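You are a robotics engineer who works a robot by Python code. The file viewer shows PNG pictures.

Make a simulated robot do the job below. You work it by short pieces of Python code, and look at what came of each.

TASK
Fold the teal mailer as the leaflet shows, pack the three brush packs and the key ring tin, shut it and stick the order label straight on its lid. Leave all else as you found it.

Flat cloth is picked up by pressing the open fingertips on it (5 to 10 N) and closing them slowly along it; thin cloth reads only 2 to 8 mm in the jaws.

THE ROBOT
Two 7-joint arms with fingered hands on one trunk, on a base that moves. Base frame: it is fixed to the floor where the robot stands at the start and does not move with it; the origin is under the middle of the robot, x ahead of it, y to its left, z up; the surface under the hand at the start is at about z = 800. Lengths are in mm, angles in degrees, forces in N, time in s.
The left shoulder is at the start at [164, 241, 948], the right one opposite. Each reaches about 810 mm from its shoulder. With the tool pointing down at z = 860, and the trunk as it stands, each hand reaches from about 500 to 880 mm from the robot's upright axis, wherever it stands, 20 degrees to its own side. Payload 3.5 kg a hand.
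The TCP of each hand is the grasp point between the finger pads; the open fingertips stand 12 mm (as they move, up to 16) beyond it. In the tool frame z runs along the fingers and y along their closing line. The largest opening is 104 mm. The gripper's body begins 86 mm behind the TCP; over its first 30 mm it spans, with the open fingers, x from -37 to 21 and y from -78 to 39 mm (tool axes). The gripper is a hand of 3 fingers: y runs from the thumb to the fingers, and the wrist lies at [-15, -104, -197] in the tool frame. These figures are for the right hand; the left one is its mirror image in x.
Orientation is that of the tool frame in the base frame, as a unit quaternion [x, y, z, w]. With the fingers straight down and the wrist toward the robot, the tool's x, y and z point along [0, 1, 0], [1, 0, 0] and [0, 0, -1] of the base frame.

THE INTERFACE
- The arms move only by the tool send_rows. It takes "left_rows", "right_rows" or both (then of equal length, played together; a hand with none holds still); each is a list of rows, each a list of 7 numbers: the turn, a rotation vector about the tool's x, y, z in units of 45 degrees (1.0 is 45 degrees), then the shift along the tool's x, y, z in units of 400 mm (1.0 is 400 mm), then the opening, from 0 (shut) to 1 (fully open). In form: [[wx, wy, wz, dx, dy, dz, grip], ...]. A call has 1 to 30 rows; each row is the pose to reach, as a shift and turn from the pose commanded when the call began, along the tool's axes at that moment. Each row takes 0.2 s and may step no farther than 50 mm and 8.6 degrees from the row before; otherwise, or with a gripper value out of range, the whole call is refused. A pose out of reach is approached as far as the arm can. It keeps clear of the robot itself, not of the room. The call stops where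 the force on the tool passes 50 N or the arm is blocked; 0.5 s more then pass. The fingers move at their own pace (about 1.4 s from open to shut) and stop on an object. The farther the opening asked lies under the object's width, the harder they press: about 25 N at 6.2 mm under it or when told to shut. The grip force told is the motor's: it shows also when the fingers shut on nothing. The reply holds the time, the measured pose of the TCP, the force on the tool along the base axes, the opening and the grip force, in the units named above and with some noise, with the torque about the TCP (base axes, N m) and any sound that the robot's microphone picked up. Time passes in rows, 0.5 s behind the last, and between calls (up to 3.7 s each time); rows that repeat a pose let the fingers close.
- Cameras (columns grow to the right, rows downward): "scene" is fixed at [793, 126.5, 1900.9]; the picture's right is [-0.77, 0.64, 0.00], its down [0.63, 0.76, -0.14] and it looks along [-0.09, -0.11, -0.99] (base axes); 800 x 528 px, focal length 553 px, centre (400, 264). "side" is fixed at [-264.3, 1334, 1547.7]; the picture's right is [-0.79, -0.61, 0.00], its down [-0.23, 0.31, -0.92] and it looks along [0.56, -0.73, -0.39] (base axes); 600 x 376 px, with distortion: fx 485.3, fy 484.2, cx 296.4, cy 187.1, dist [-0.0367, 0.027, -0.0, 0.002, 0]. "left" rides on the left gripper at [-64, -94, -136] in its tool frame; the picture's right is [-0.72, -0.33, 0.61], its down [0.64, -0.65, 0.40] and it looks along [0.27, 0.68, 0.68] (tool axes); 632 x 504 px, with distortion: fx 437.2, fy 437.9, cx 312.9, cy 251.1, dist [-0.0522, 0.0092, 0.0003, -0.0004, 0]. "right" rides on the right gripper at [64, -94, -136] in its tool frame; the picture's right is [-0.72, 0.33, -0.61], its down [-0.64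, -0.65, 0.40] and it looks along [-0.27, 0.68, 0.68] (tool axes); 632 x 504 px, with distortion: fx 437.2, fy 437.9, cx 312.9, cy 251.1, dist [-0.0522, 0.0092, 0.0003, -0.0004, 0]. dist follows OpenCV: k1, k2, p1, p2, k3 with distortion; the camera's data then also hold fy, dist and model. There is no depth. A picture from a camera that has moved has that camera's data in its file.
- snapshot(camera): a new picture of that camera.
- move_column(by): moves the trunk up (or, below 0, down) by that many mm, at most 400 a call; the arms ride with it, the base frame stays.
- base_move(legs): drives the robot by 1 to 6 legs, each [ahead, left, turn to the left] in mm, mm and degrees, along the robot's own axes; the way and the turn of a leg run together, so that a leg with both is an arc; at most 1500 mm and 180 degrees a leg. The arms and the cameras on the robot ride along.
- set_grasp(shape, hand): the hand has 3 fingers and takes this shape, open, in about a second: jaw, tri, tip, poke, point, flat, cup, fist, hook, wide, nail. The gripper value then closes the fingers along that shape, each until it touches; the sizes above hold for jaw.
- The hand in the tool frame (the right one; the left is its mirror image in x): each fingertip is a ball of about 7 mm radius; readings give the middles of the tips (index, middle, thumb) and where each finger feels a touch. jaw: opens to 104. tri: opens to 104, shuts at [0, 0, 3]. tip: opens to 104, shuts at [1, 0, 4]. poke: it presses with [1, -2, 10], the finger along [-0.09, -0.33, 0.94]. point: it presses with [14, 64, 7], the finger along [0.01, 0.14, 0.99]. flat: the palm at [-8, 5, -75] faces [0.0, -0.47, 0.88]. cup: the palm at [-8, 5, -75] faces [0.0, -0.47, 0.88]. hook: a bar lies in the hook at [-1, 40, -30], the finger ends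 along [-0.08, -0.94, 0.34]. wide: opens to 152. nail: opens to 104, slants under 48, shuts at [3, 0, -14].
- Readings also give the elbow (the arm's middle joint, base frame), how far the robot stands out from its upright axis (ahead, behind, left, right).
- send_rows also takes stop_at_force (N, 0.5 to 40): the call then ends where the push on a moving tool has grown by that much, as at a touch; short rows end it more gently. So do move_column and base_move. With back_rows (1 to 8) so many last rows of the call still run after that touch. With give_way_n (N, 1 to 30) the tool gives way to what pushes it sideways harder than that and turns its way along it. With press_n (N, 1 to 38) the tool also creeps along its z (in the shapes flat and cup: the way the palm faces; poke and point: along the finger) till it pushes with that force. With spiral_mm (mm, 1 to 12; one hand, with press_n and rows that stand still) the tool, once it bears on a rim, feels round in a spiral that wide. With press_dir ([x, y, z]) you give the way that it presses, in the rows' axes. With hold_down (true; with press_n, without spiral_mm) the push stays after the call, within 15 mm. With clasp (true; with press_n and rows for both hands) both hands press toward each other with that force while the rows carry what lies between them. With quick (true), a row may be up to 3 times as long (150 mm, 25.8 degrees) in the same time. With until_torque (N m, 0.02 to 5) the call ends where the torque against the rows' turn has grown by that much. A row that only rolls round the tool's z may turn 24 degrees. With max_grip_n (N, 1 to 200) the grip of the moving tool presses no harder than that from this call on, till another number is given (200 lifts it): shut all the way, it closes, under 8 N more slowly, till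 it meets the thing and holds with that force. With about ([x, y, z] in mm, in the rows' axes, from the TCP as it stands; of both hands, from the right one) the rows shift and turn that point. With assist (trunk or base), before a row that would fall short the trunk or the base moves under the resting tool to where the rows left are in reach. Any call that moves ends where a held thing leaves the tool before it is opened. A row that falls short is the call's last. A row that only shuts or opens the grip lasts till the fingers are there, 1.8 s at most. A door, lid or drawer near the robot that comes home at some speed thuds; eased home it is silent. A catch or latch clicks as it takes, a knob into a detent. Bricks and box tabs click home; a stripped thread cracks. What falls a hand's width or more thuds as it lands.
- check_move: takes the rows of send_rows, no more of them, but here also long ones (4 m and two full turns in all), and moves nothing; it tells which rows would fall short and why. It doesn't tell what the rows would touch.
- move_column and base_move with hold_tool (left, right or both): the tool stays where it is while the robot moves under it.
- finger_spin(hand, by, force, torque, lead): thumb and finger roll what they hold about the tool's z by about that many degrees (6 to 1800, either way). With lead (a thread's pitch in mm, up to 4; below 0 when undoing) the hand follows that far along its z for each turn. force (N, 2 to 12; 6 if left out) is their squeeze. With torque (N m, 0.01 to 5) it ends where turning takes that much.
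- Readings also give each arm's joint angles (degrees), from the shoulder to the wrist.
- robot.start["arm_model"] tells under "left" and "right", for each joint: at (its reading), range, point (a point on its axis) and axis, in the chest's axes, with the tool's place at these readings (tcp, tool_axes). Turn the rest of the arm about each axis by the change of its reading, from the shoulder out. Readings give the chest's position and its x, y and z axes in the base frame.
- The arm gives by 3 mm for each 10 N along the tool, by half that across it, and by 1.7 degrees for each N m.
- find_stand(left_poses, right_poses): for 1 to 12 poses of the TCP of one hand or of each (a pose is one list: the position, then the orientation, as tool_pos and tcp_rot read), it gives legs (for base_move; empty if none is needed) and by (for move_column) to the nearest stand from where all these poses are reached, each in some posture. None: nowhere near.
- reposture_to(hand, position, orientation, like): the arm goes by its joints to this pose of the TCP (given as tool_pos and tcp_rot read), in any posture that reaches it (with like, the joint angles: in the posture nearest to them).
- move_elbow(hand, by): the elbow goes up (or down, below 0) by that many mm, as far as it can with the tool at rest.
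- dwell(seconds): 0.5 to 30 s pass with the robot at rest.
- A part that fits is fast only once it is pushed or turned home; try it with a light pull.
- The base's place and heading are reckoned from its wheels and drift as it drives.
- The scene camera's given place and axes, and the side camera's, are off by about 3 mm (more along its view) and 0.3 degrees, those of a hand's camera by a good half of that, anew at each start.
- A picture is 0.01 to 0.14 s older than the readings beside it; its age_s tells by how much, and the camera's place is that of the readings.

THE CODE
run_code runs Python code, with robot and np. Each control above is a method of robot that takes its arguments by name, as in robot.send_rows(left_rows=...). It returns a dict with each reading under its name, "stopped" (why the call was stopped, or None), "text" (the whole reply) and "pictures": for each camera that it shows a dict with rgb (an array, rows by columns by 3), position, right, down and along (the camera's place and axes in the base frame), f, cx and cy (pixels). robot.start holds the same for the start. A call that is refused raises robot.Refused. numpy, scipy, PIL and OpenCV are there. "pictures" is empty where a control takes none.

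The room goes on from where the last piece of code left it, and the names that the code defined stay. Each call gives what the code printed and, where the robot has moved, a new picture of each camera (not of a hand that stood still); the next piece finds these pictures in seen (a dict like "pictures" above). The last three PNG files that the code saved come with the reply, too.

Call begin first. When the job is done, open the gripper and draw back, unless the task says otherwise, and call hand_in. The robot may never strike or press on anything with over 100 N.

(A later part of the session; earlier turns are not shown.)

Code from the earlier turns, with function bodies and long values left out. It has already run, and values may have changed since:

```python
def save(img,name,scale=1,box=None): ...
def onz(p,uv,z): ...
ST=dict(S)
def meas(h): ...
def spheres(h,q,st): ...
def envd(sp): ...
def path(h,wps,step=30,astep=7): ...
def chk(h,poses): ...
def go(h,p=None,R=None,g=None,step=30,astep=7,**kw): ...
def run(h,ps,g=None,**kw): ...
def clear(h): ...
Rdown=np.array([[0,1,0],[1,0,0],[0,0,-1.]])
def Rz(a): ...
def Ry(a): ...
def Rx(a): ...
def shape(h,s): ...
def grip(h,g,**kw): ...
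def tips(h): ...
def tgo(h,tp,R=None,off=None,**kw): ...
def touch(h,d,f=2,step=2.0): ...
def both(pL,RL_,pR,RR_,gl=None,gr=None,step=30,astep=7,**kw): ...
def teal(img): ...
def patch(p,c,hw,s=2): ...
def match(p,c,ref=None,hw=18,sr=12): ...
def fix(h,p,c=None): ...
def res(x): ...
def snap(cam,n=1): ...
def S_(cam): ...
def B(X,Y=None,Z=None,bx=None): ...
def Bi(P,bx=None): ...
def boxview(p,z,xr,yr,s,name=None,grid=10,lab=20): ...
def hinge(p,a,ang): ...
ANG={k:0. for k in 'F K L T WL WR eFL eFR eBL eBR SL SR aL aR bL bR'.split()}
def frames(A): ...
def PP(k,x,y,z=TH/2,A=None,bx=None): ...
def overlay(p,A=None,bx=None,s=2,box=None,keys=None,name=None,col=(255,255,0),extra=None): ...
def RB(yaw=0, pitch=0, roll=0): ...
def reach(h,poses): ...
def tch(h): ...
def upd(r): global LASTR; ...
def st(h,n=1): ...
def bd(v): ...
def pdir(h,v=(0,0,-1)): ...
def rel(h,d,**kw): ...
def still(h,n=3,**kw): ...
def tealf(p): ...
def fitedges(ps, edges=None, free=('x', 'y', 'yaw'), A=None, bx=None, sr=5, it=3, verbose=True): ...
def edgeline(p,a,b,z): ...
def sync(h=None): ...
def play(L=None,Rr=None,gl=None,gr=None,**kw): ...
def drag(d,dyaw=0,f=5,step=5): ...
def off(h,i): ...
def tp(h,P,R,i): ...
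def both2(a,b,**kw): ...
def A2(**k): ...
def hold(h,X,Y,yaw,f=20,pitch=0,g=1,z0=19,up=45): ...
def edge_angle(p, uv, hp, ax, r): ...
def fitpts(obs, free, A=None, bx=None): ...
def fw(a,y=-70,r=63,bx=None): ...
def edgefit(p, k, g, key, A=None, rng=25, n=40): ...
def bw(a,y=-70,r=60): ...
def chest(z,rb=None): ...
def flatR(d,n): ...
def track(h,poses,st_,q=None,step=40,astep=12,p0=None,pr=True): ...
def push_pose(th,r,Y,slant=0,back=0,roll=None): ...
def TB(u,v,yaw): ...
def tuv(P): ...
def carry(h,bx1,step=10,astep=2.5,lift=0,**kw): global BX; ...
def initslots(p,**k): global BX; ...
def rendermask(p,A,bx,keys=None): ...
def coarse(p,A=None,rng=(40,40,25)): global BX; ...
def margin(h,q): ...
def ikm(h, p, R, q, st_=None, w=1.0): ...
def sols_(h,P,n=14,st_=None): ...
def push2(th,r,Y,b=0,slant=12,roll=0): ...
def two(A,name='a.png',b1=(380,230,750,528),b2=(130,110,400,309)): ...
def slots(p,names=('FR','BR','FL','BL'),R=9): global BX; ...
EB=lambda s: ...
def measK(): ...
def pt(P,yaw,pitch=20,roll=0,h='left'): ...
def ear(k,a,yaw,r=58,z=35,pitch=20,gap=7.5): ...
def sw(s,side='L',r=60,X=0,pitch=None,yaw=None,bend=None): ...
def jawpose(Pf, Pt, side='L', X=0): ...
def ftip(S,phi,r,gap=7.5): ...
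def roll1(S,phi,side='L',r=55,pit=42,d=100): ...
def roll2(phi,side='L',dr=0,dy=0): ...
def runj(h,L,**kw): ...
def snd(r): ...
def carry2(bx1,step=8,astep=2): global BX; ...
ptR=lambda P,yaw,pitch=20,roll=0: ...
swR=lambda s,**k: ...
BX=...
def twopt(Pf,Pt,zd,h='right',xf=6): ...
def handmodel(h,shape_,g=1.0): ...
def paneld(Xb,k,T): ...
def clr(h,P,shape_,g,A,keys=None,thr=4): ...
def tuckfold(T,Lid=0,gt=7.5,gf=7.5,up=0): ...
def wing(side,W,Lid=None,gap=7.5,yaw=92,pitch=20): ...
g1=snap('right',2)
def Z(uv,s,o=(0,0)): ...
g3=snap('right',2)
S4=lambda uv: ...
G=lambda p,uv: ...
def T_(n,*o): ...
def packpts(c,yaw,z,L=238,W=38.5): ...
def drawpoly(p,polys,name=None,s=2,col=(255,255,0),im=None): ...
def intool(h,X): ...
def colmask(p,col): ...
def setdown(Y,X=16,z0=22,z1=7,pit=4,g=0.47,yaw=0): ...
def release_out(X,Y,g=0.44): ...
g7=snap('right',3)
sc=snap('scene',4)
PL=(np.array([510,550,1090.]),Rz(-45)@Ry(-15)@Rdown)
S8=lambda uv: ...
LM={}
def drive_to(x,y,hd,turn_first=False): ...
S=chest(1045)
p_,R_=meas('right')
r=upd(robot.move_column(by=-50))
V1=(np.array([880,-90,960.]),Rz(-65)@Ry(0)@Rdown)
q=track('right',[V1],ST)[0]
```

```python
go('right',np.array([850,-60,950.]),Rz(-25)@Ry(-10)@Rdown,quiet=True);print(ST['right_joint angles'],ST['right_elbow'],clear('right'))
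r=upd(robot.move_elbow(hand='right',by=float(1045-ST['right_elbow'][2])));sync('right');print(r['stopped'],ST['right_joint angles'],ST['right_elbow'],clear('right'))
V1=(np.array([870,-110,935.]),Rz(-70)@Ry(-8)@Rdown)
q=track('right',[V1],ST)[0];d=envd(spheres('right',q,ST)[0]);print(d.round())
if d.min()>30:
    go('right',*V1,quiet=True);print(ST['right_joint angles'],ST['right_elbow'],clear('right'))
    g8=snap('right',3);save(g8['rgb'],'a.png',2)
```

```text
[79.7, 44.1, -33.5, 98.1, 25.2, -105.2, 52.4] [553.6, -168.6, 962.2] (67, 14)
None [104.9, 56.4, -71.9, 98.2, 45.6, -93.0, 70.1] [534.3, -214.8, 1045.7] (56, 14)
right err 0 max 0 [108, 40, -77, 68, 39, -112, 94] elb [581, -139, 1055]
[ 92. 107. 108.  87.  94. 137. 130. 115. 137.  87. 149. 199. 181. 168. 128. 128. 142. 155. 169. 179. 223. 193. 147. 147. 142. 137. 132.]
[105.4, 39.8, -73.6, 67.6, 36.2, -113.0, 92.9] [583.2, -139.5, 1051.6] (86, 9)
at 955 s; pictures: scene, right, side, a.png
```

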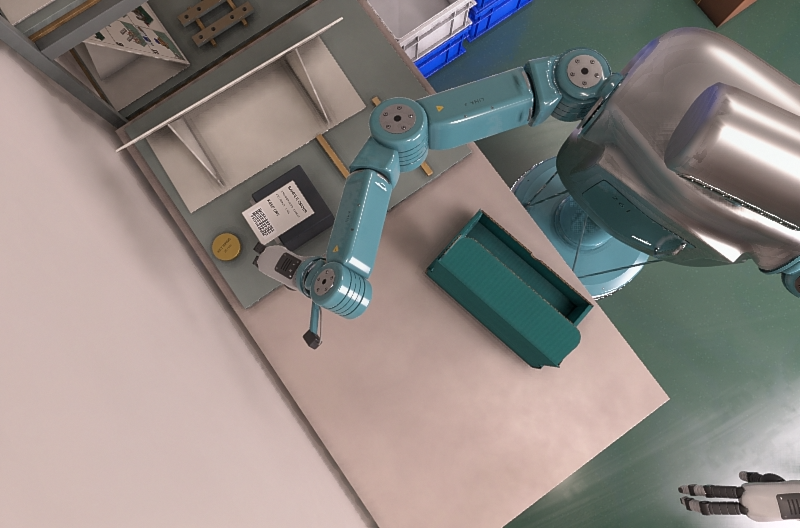

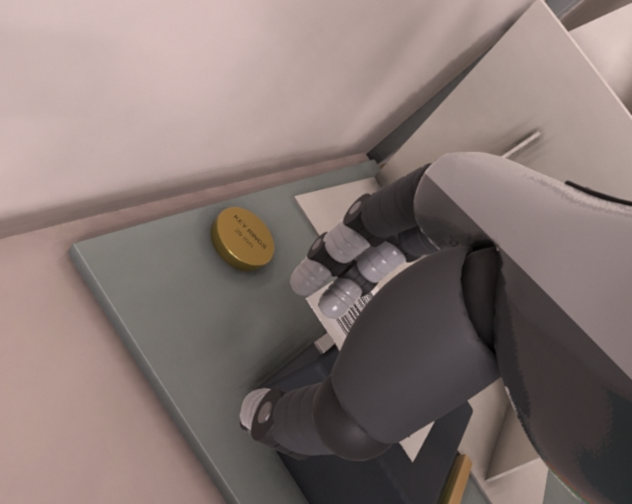

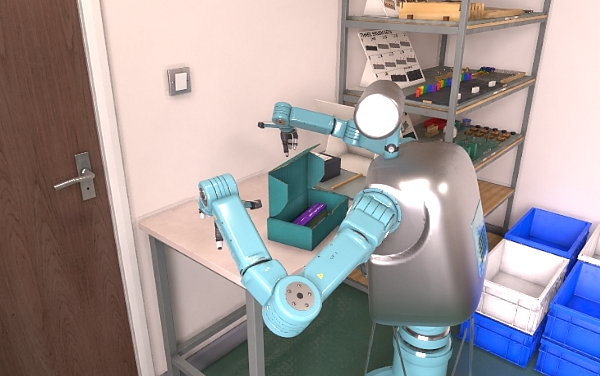

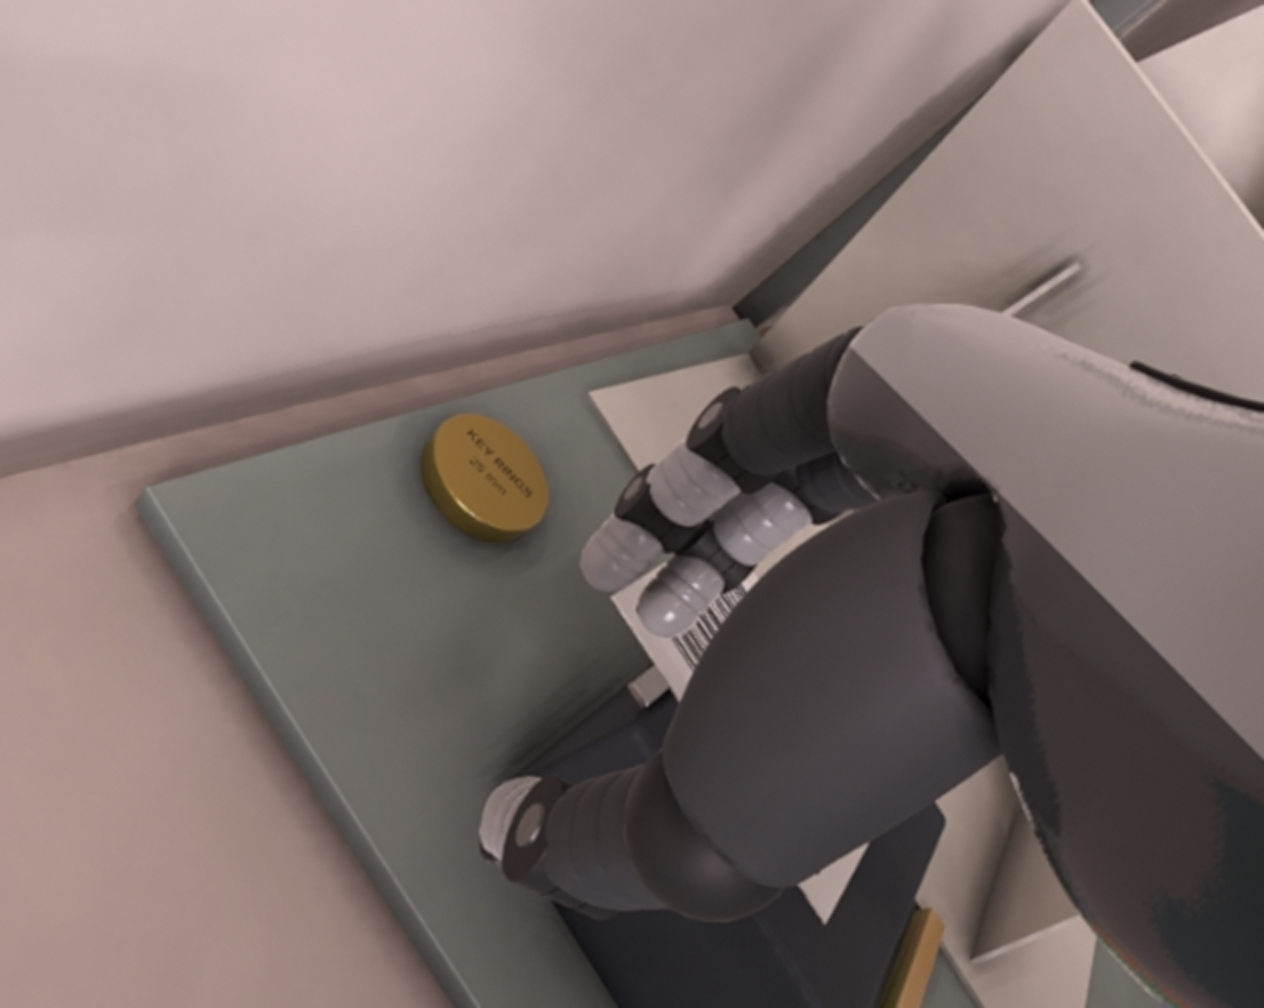

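```python
V2=(np.array([800,-150,930.]),Rz(-50)@Ry(-8)@Rdown)
q=track('right',[V2],ST)[0];d=envd(spheres('right',q,ST)[0]);print(d.round())
go('right',*V2,quiet=True);print(ST['right_joint angles'],ST['right_elbow'],clear('right'))
g9=snap('right',3)
def circ(c,r,n=36): return np.array([[c[0]+r*np.cos(a),c[1]+r*np.sin(a),c[2]] for a in np.linspace(0,2*np.pi,n,endpoint=False)])
LP=np.array([LM[k] for k in('lNL','lFL','lFR','lNR')])
drawpoly(g9,[LP,circ((940,-246.3,825),28.2)],'a.png');drawpoly(g8,[LP,circ((940,-246.3,825),28.2)],'b.png')
```

```text
right err 0 max 0 [101, 65, -70, 102, 44, -107, 86] elb [506, -244, 1040]
[107.  95. 103. 109. 146. 142. 178. 182. 213. 199. 233. 201. 179. 124.  34.  34.  40.  54.  70.  80. 129. 180. 231. 231. 222. 213. 205.]
[100.7, 64.4, -70.4, 102.0, 43.9, -106.5, 85.7] [504.7, -244.8, 1041.6] (34, 14)
at 960 s; pictures: scene, right, side, a.png, b.png
```

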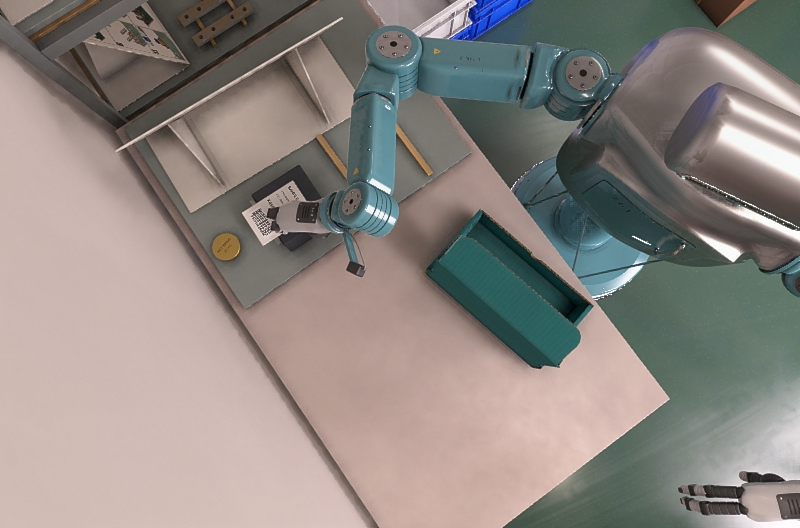

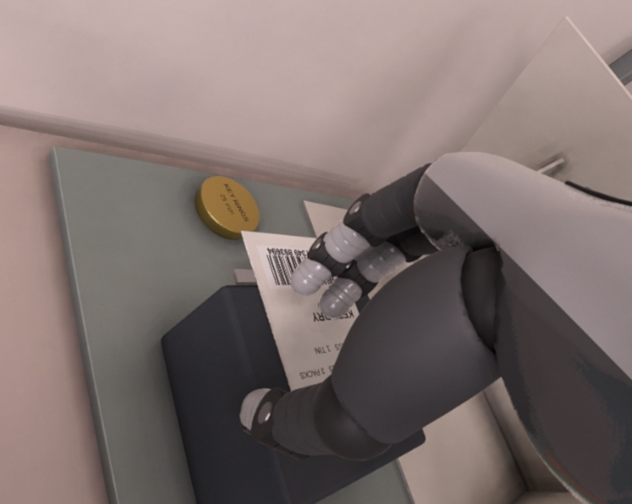

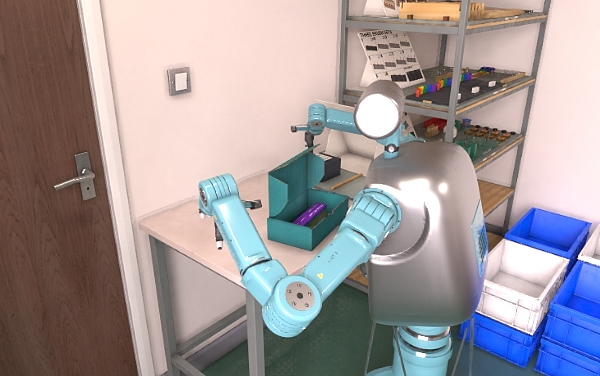

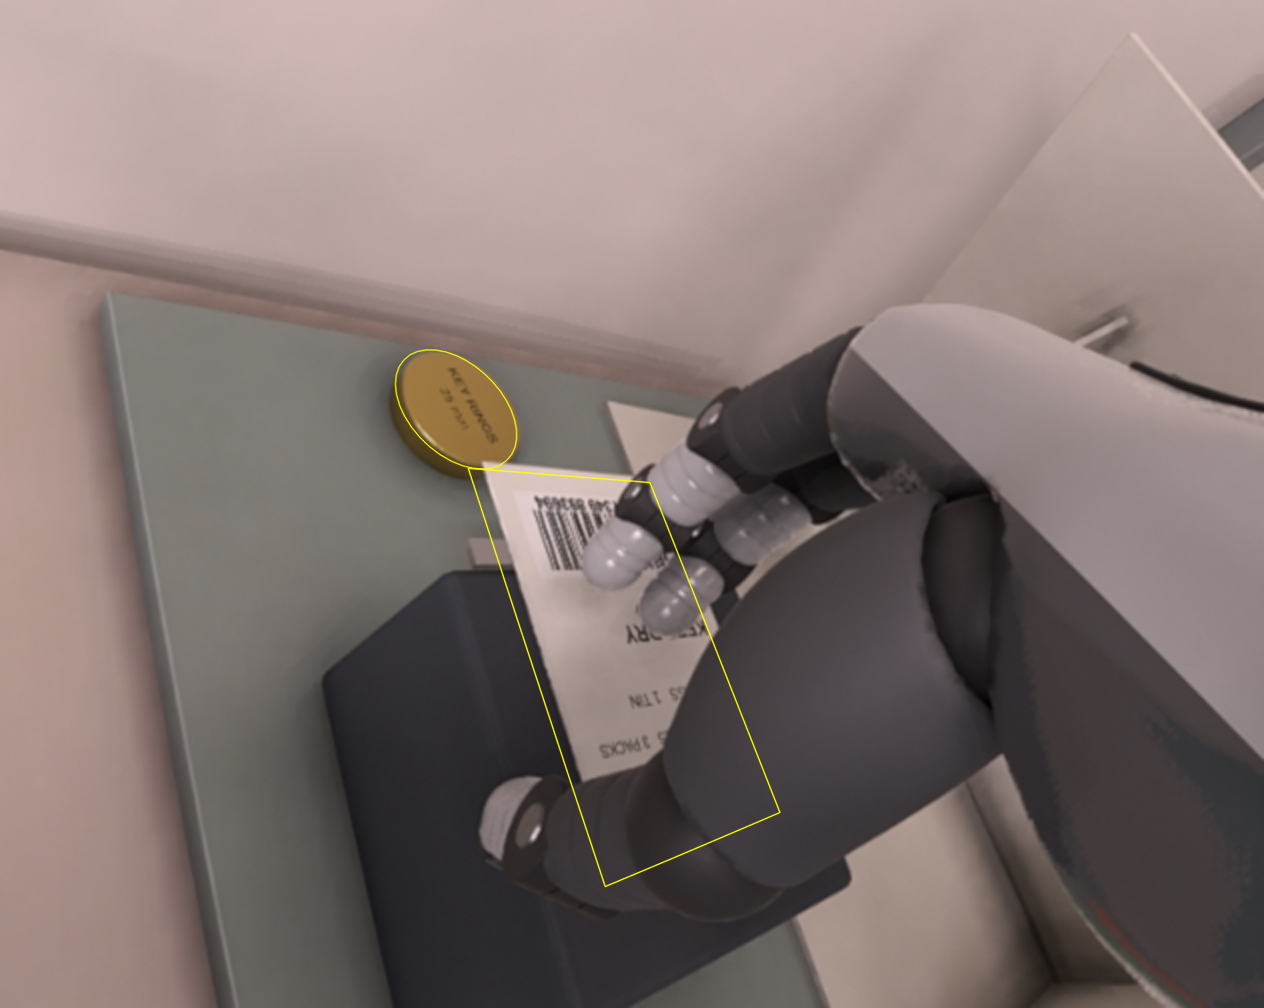

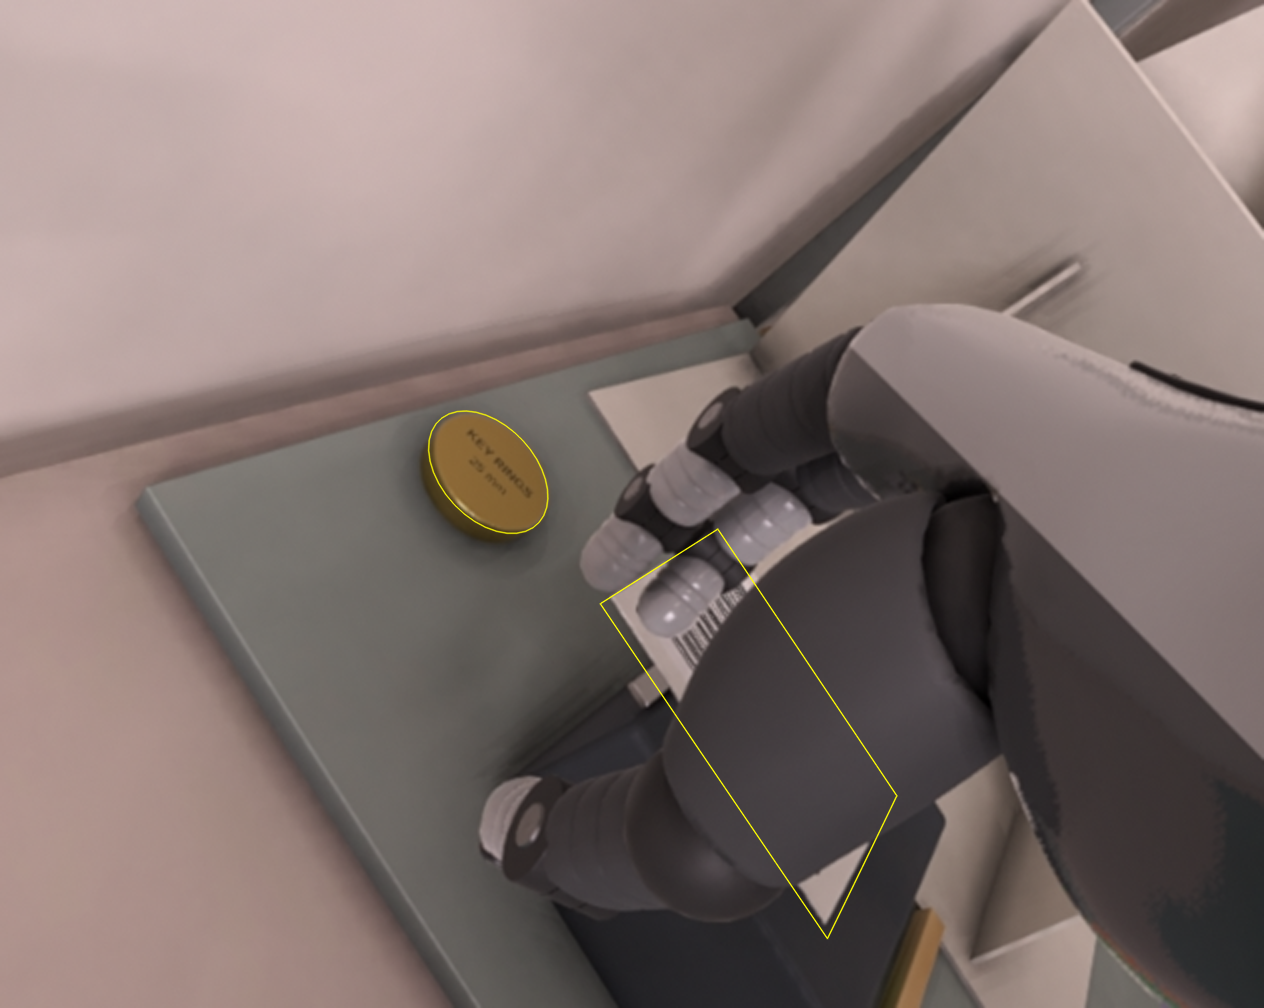

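```python
TIN=np.array([939.5,-245.5]);RT=Rz(-55)@Rdown
wp=[(np.array([880,-170,935.]),RT),(np.r_[TIN+[-4,4],925],RT),(np.r_[TIN,850],RT)]
qs=track('right',wp+[(np.r_[TIN,824],RT)],ST);print([envd(spheres('right',q,ST)[0]).round() for q in qs[1:]])
print(chk('right',wp+[(np.r_[TIN,824],RT)]))
run('right',path('right',wp[:2]),0.68,quiet=True)
r=go('right',*wp[2],step=8,stop_at_force=3,quiet=True);print(r['stopped'],meas('right')[0],tips('right').round(1),ST['right_joint angles'],ST['right_elbow'])
p=snap('right',2);drawpoly(p,[circ((*TIN,824.5),28.2)],'a.png')
```

```text
right err 0 max 0 [106, 50, -70, 66, 45, -99, 73] elb [556, -186, 1053]
right err 1 max 1 [113, 31, -72, 12, 43, -74, 48] elb [593, -97, 1084]
right err 0 max 0 [105, 32, -72, 12, 45, -67, 51] elb [596, -97, 1046]
right err 1 max 1 [102, 32, -72, 11, 46, -64, 53] elb [596, -97, 1033]
[array([  5.,  17.,  85.,  -4.,   7.,  74.,  61.,  38.,  68.,  36.,  87., 201., 192., 192., 169., 169., 159., 150., 140., 150., 150., 147.,  85.,  85.,  78.,
        71.,  64.]), array([  1.,  14.,  31.,  -8.,   3.,  69.,  57.,  34.,  63.,  32.,  82., 201., 179., 179., 173., 173., 163., 154., 143., 153., 150., 143.,  80.,  80.,  74.,
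        67.,  60.]), array([  1.,   3.,   5.,  -8.,   3.,  44.,  58.,  34.,  64.,  32.,  83., 201., 175., 170., 166., 166., 156., 145., 133., 143., 138., 132.,  81.,  81.,  74.,
        67.,  60.])]
every row is in reach
right fingertips at the last pose, as now bent (base frame): [[962.0, -267.0, 822.0], [948.0, -278.0, 822.0], [922.0, -221.0, 823.0]]
None [ 939.2 -246.7  852. ] [[ 967.6 -277.8  848.7]
 [ 953.3 -287.6  847.6]
 [ 914.8 -212.1  848.8]] [104.6, 31.9, -68.1, 12.0, 41.4, -67.3, 51.0] [594.3, -99.8, 1046.9]
at 968 s; pictures: scene, right, side, a.png
```

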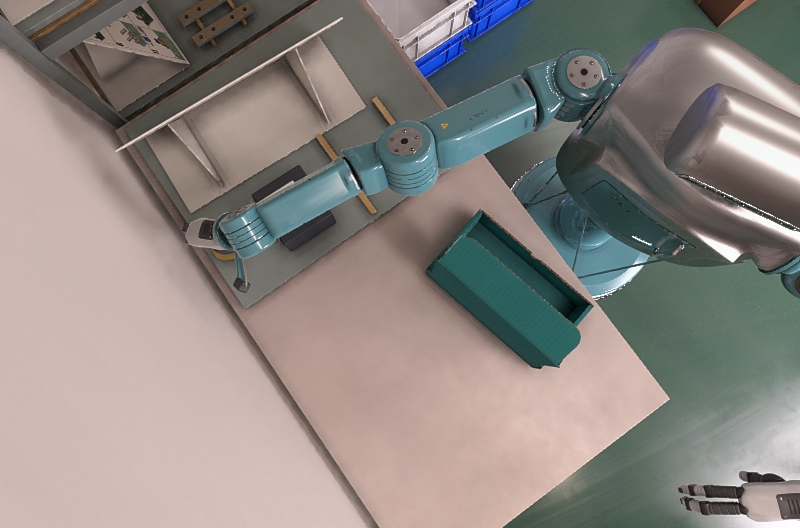

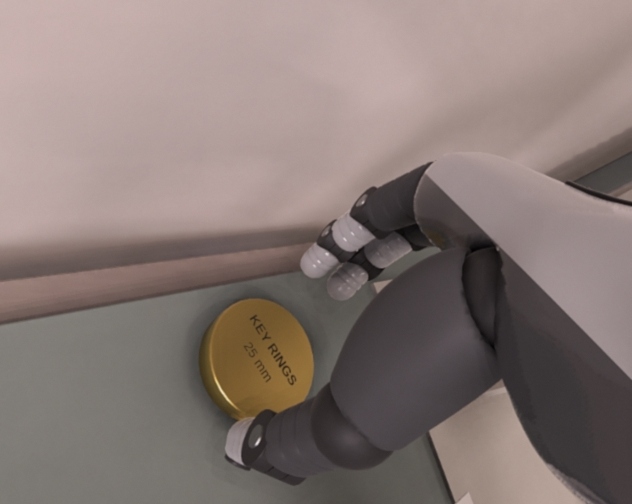

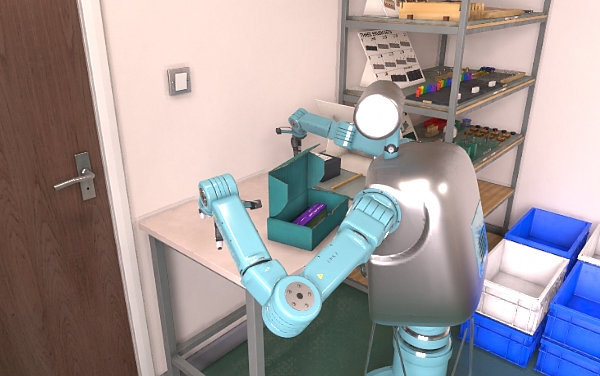

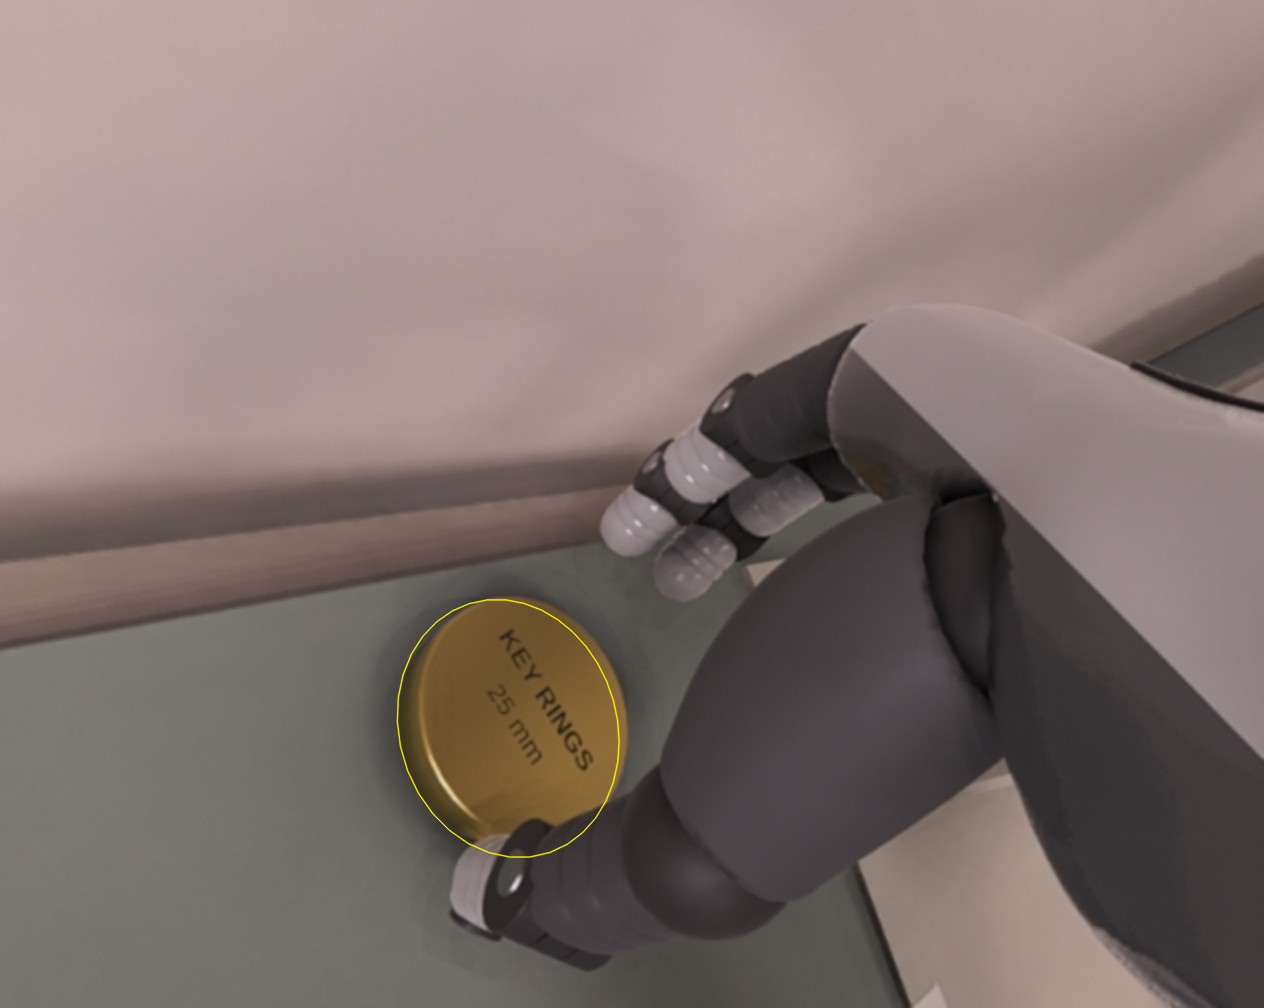

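```python
TIN=np.array([939.6,-246.3])
r=go('right',np.r_[TIN,834],RT,step=5,stop_at_force=2.5,quiet=True);print(r['stopped'],meas('right')[0])
if not r['stopped']:
    r=go('right',np.r_[TIN,818],RT,step=1.5,stop_at_force=2,quiet=True);print(r['stopped'],meas('right')[0],tips('right').round(1),tch('right'))
    z=meas('right')[0][2]
    if z<828:
        r=grip('right',0.42,max_grip_n=9);still('right',3);print(ST['right_gripper_width'],tch('right'),ST['right_wrist_force'])
        go('right',np.r_[TIN+[-3,3],z+25],RT,step=4,quiet=True);print(ST['right_gripper_width'],tch('right'),ST['right_wrist_force'])
p=snap('right',2);save(p['rgb'],'a.png',2)
```

```text
None [ 939.1 -247.3  833.8]
stopped in row 9 (right hand): the force on the tool changed by as much as was asked; the commanded pose now lies on the row's line, as far along as the tool got [ 940.  -245.1  823.6] [[ 968.6 -276.1  820.4]
 [ 954.3 -285.9  819.3]
 [ 915.5 -210.6  820.3]] [None, [-8.4, 42.1, 11.8], None]
48.7 [[5.0, 25.7, 4.2], [-9.8, 27.0, 3.7], [-1.4, -27.2, 2.2]] [-0.1, -0.4, -0.3]
48.7 [[5.1, 26.3, 3.9], [-9.8, 27.0, 3.3], [-1.9, -26.8, 2.6]] [0.8, 0.5, -0.4]
at 978 s; pictures: scene, right, side, a.png
```

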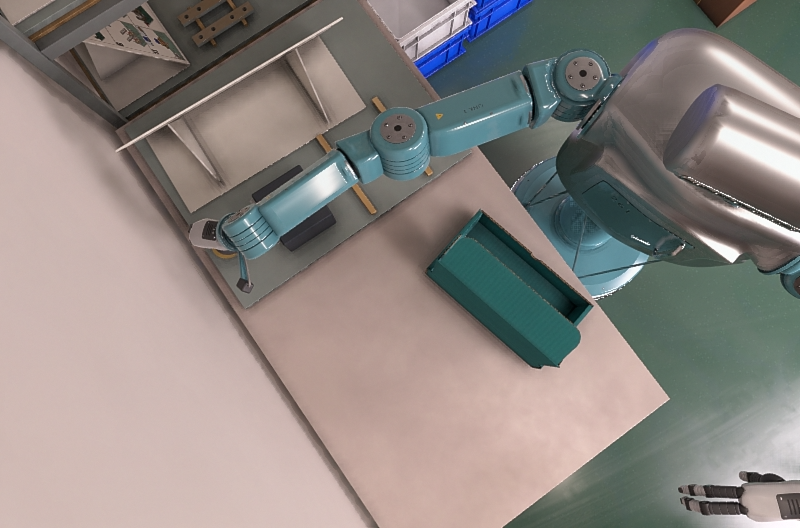

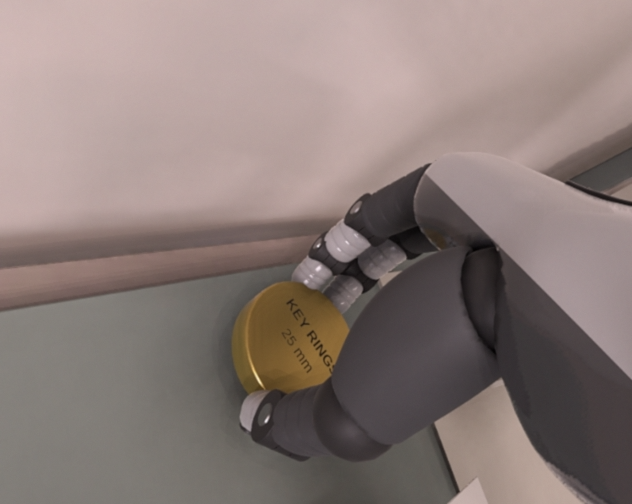

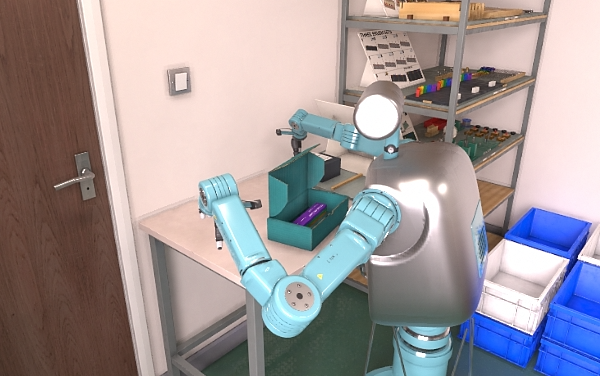

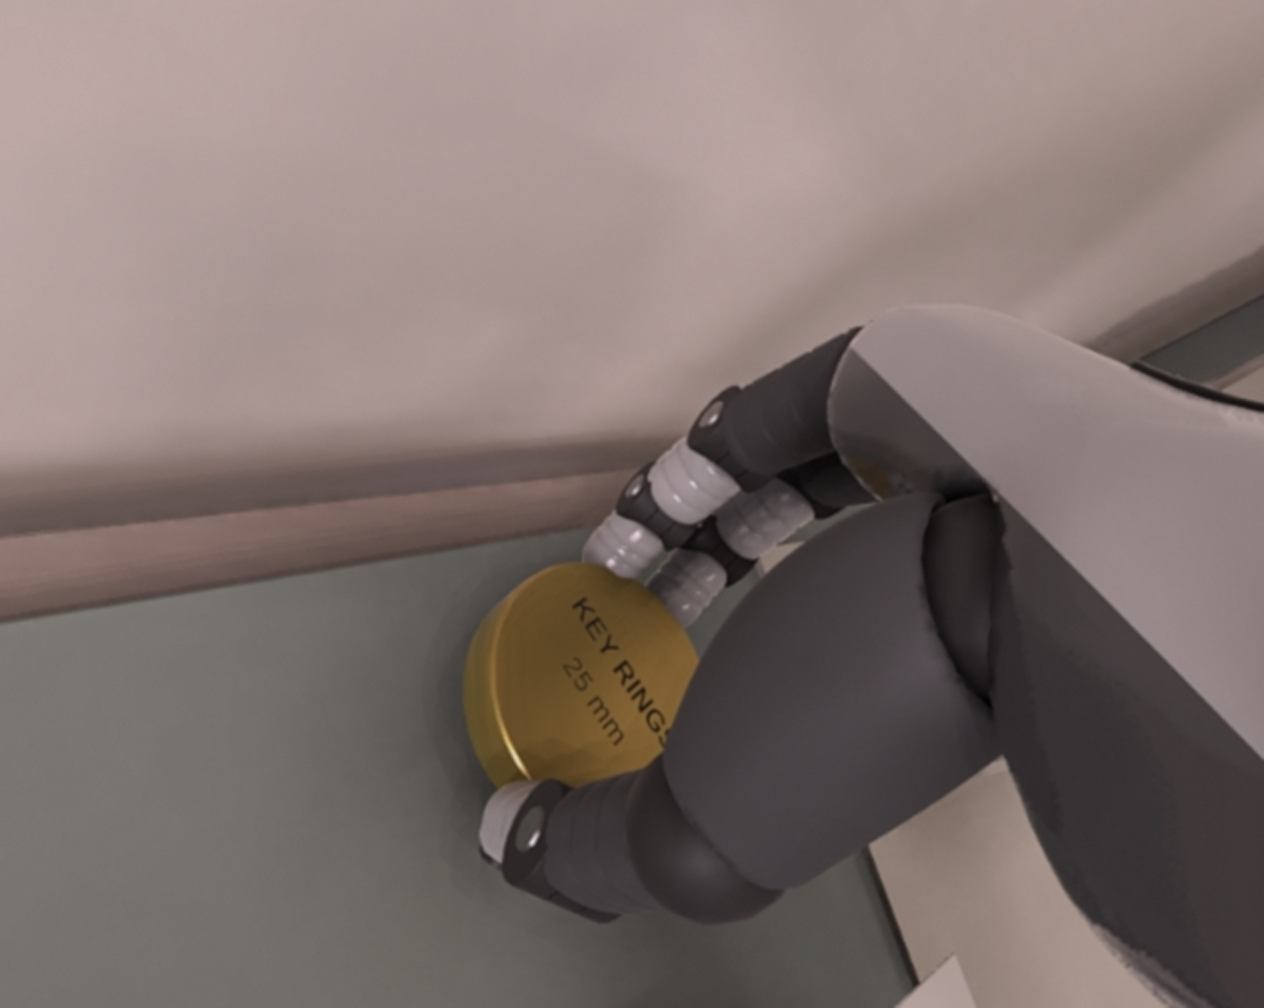

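```python
wp=[(np.r_[TIN+[-6,8],915],RT),(np.array([900,-140,935.]),Rz(-45)@Rdown),(np.array([850,-60,945.]),Rz(-25)@Rdown)]
qs=track('right',wp,ST);print([envd(spheres('right',q,ST)[0])[11:].min().round() for q in qs])
run('right',path('right',wp,step=18),quiet=True);print(ST['right_gripper_width'],tch('right'),ST['right_elbow'],clear('right'))
r=upd(robot.move_column(by=100));sync();print(r['stopped'],ST['chest position'],ST['right_elbow'],clear('right'),meas('right')[0],meas('left')[0],ST['right_gripper_width']);snd(r)
```

```text
right err 0 max 0 [111, 35, -72, 21, 43, -77, 52] elb [588, -117, 1071]
right err 0 max 0 [107, 47, -71, 63, 46, -93, 65] elb [564, -172, 1055]
right err 0 max 0 [105, 53, -69, 88, 53, -95, 63] elb [547, -199, 1049]
[np.float64(65.0), np.float64(95.0), np.float64(68.0)]
47.8 [[3.2, 27.3, 4.5], [-10.0, 26.4, 5.5], [-2.6, -26.1, 3.7]] [547.4, -195.9, 1048.3] (68, 14)
None [196.6, 204.5, 1150.9] [541.4, -144.3, 1097.6] (75, 3) [ 849.2  -59.9 1043.7] [ 549.8  613.9 1084.3] 47.8
at 986 s; pictures: scene, right, left, side
```

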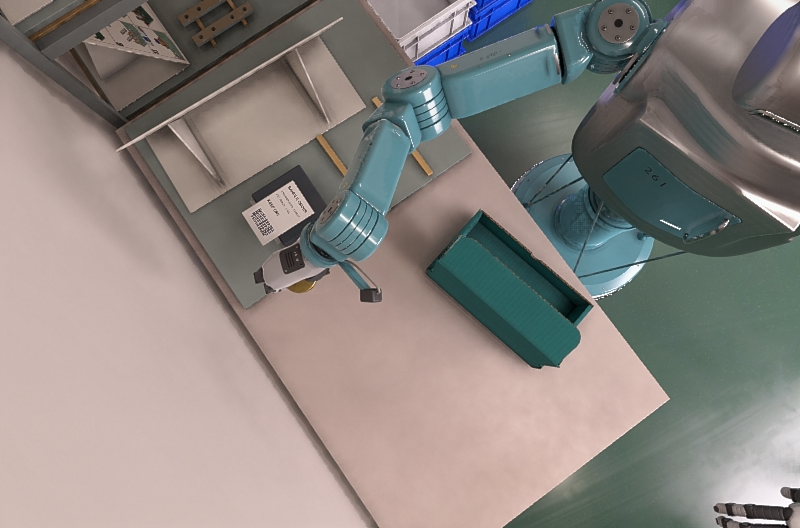

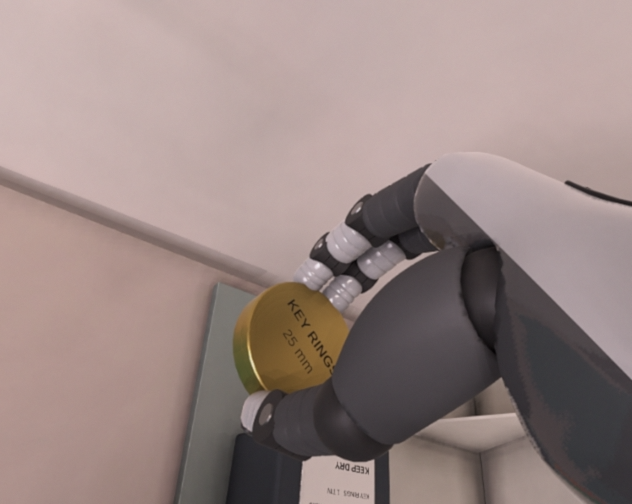

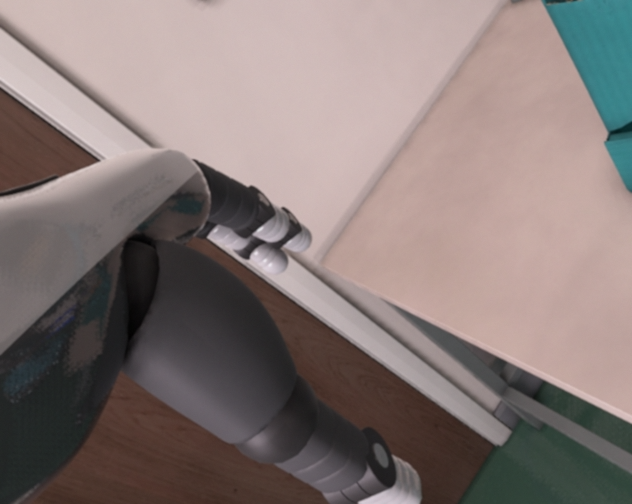

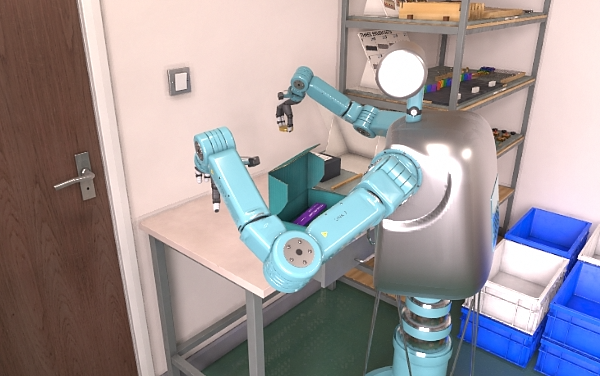

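```python
r=drive_to(0,240,0,turn_first=True)
print(meas('right')[0],ST['right_elbow'],ST['right_joint angles'],meas('left')[0],ST['right_gripper_width'])
wp=[(np.array([520,-80,990.]),Rz(-5)@Rdown),(B(-70,-30,135),RB(20)),(B(-45,40,110),RB(60)),(B(-39,40,60),RB(80)),(B(-39,40,14),RB(80))]
qs=track('right',wp,ST);print(chk('right',wp))
for P in path('right',wp)[6:]:
    c=clr('right',P,'jaw',0.56,ANG,keys=['F','K','L','T','WL','WR','bL','bR'],thr=12)
    if c: print(Bi(P[0]).round(),c)
```

```text
None [-3.3, 236.4, -0.4] [62.6, 239.9, 1150.9]
[ 648.5 -149.1 1045.8] [323.2, -171.9, 1096.7] [83.4, 37.9, -39.0, 76.1, 30.8, -101.6, 47.5] [ 490.2  568.1 1084.7] 48.0
right err 0 max 0 [58, 56, -29, 119, 52, -96, 43] elb [231, -244, 1047]
right err 0 max 0 [62, 33, -46, 119, 46, -90, 33] elb [303, -146, 999]
right err 0 max 0 [66, 23, -50, 97, 67, -79, -12] elb [330, -97, 1002]
right err 0 max 0 [65, 19, -51, 82, 77, -79, -41] elb [332, -77, 994]
right err 0 max 0 [61, 18, -53, 78, 75, -75, -46] elb [322, -73, 977]
every row is in reach
right fingertips at the last pose, as now bent (base frame): [[519.0, 237.0, 811.0], [536.0, 237.0, 811.0], [526.0, 174.0, 812.0]]
at 991 s; pictures: scene, right, left, side
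```

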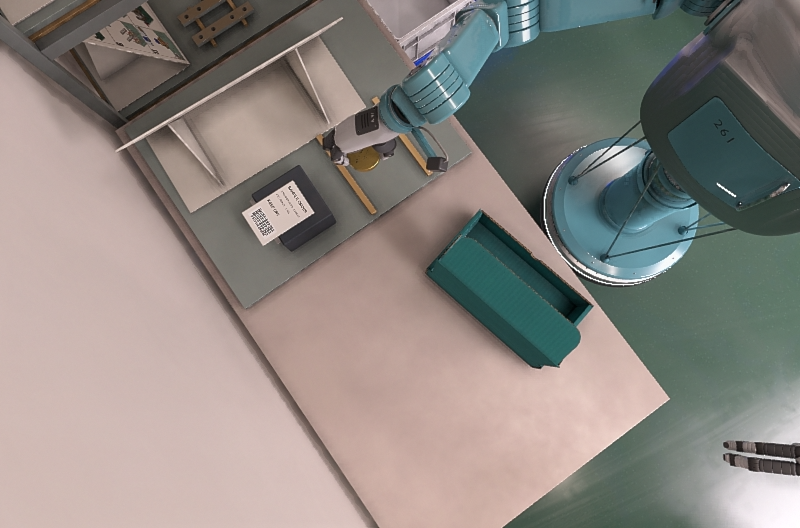

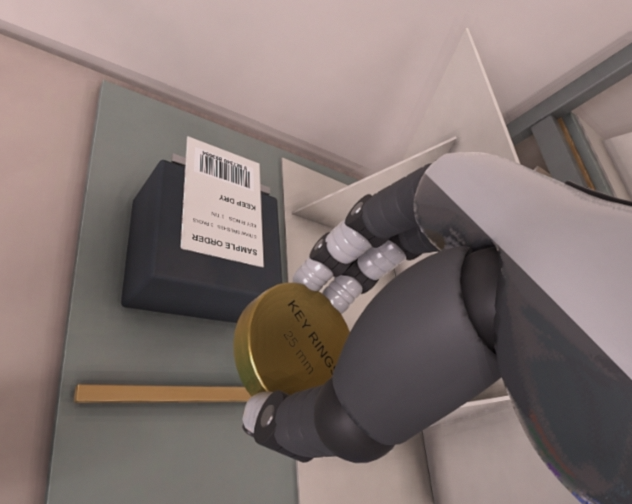

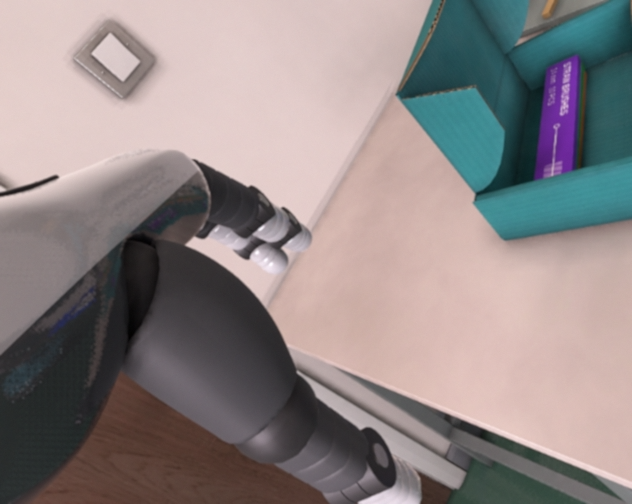

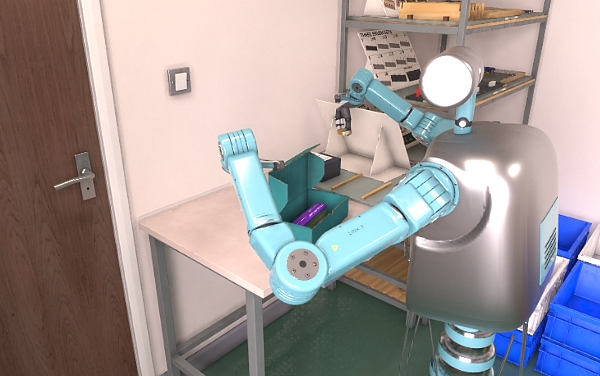

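```python
run('right',path('right',wp[:1],step=20),quiet=True)
r=upd(robot.move_elbow(hand='right',by=float(1150-ST['right_elbow'][2])));sync('right');print(ST['right_elbow'],ST['right_joint angles'])
run('right',path('right',[(B(-95,-40,150),RB(5))],step=20),quiet=True);st('right')
pr=snap('right',2);im=overlay(pr,s=2);drawpoly(pr,[packpts(B(11,0,0),BX[2]+90,800.5+36.5)],'a.png',col=(255,0,255),im=im)
pl=snap('left',2);im=overlay(pl,s=2);drawpoly(pl,[packpts(B(11,0,0),BX[2]+90,800.5+36.5)],'b.png',col=(255,0,255),im=im)
two(ANG,'c.png',b1=(380,180,750,478))
```

```text
[206.5, -274.1, 1149.2] [98.6, 70.3, -80.8, 118.4, 63.6, -74.9, 55.5]
right tips [[-63.3, -31.1, 146.6], [-60.5, -47.9, 145.8], [-124.9, -44.8, 147.3]] F [ 0.4 -0.7  0.3] touch [[4.1, 25.6, 3.6], [-8.7, 26.7, 5.0], [-1.7, -25.5, 3.0]] w 47.8
at 1002 s; pictures: scene, right, side, a.png, b.png, c.png
```

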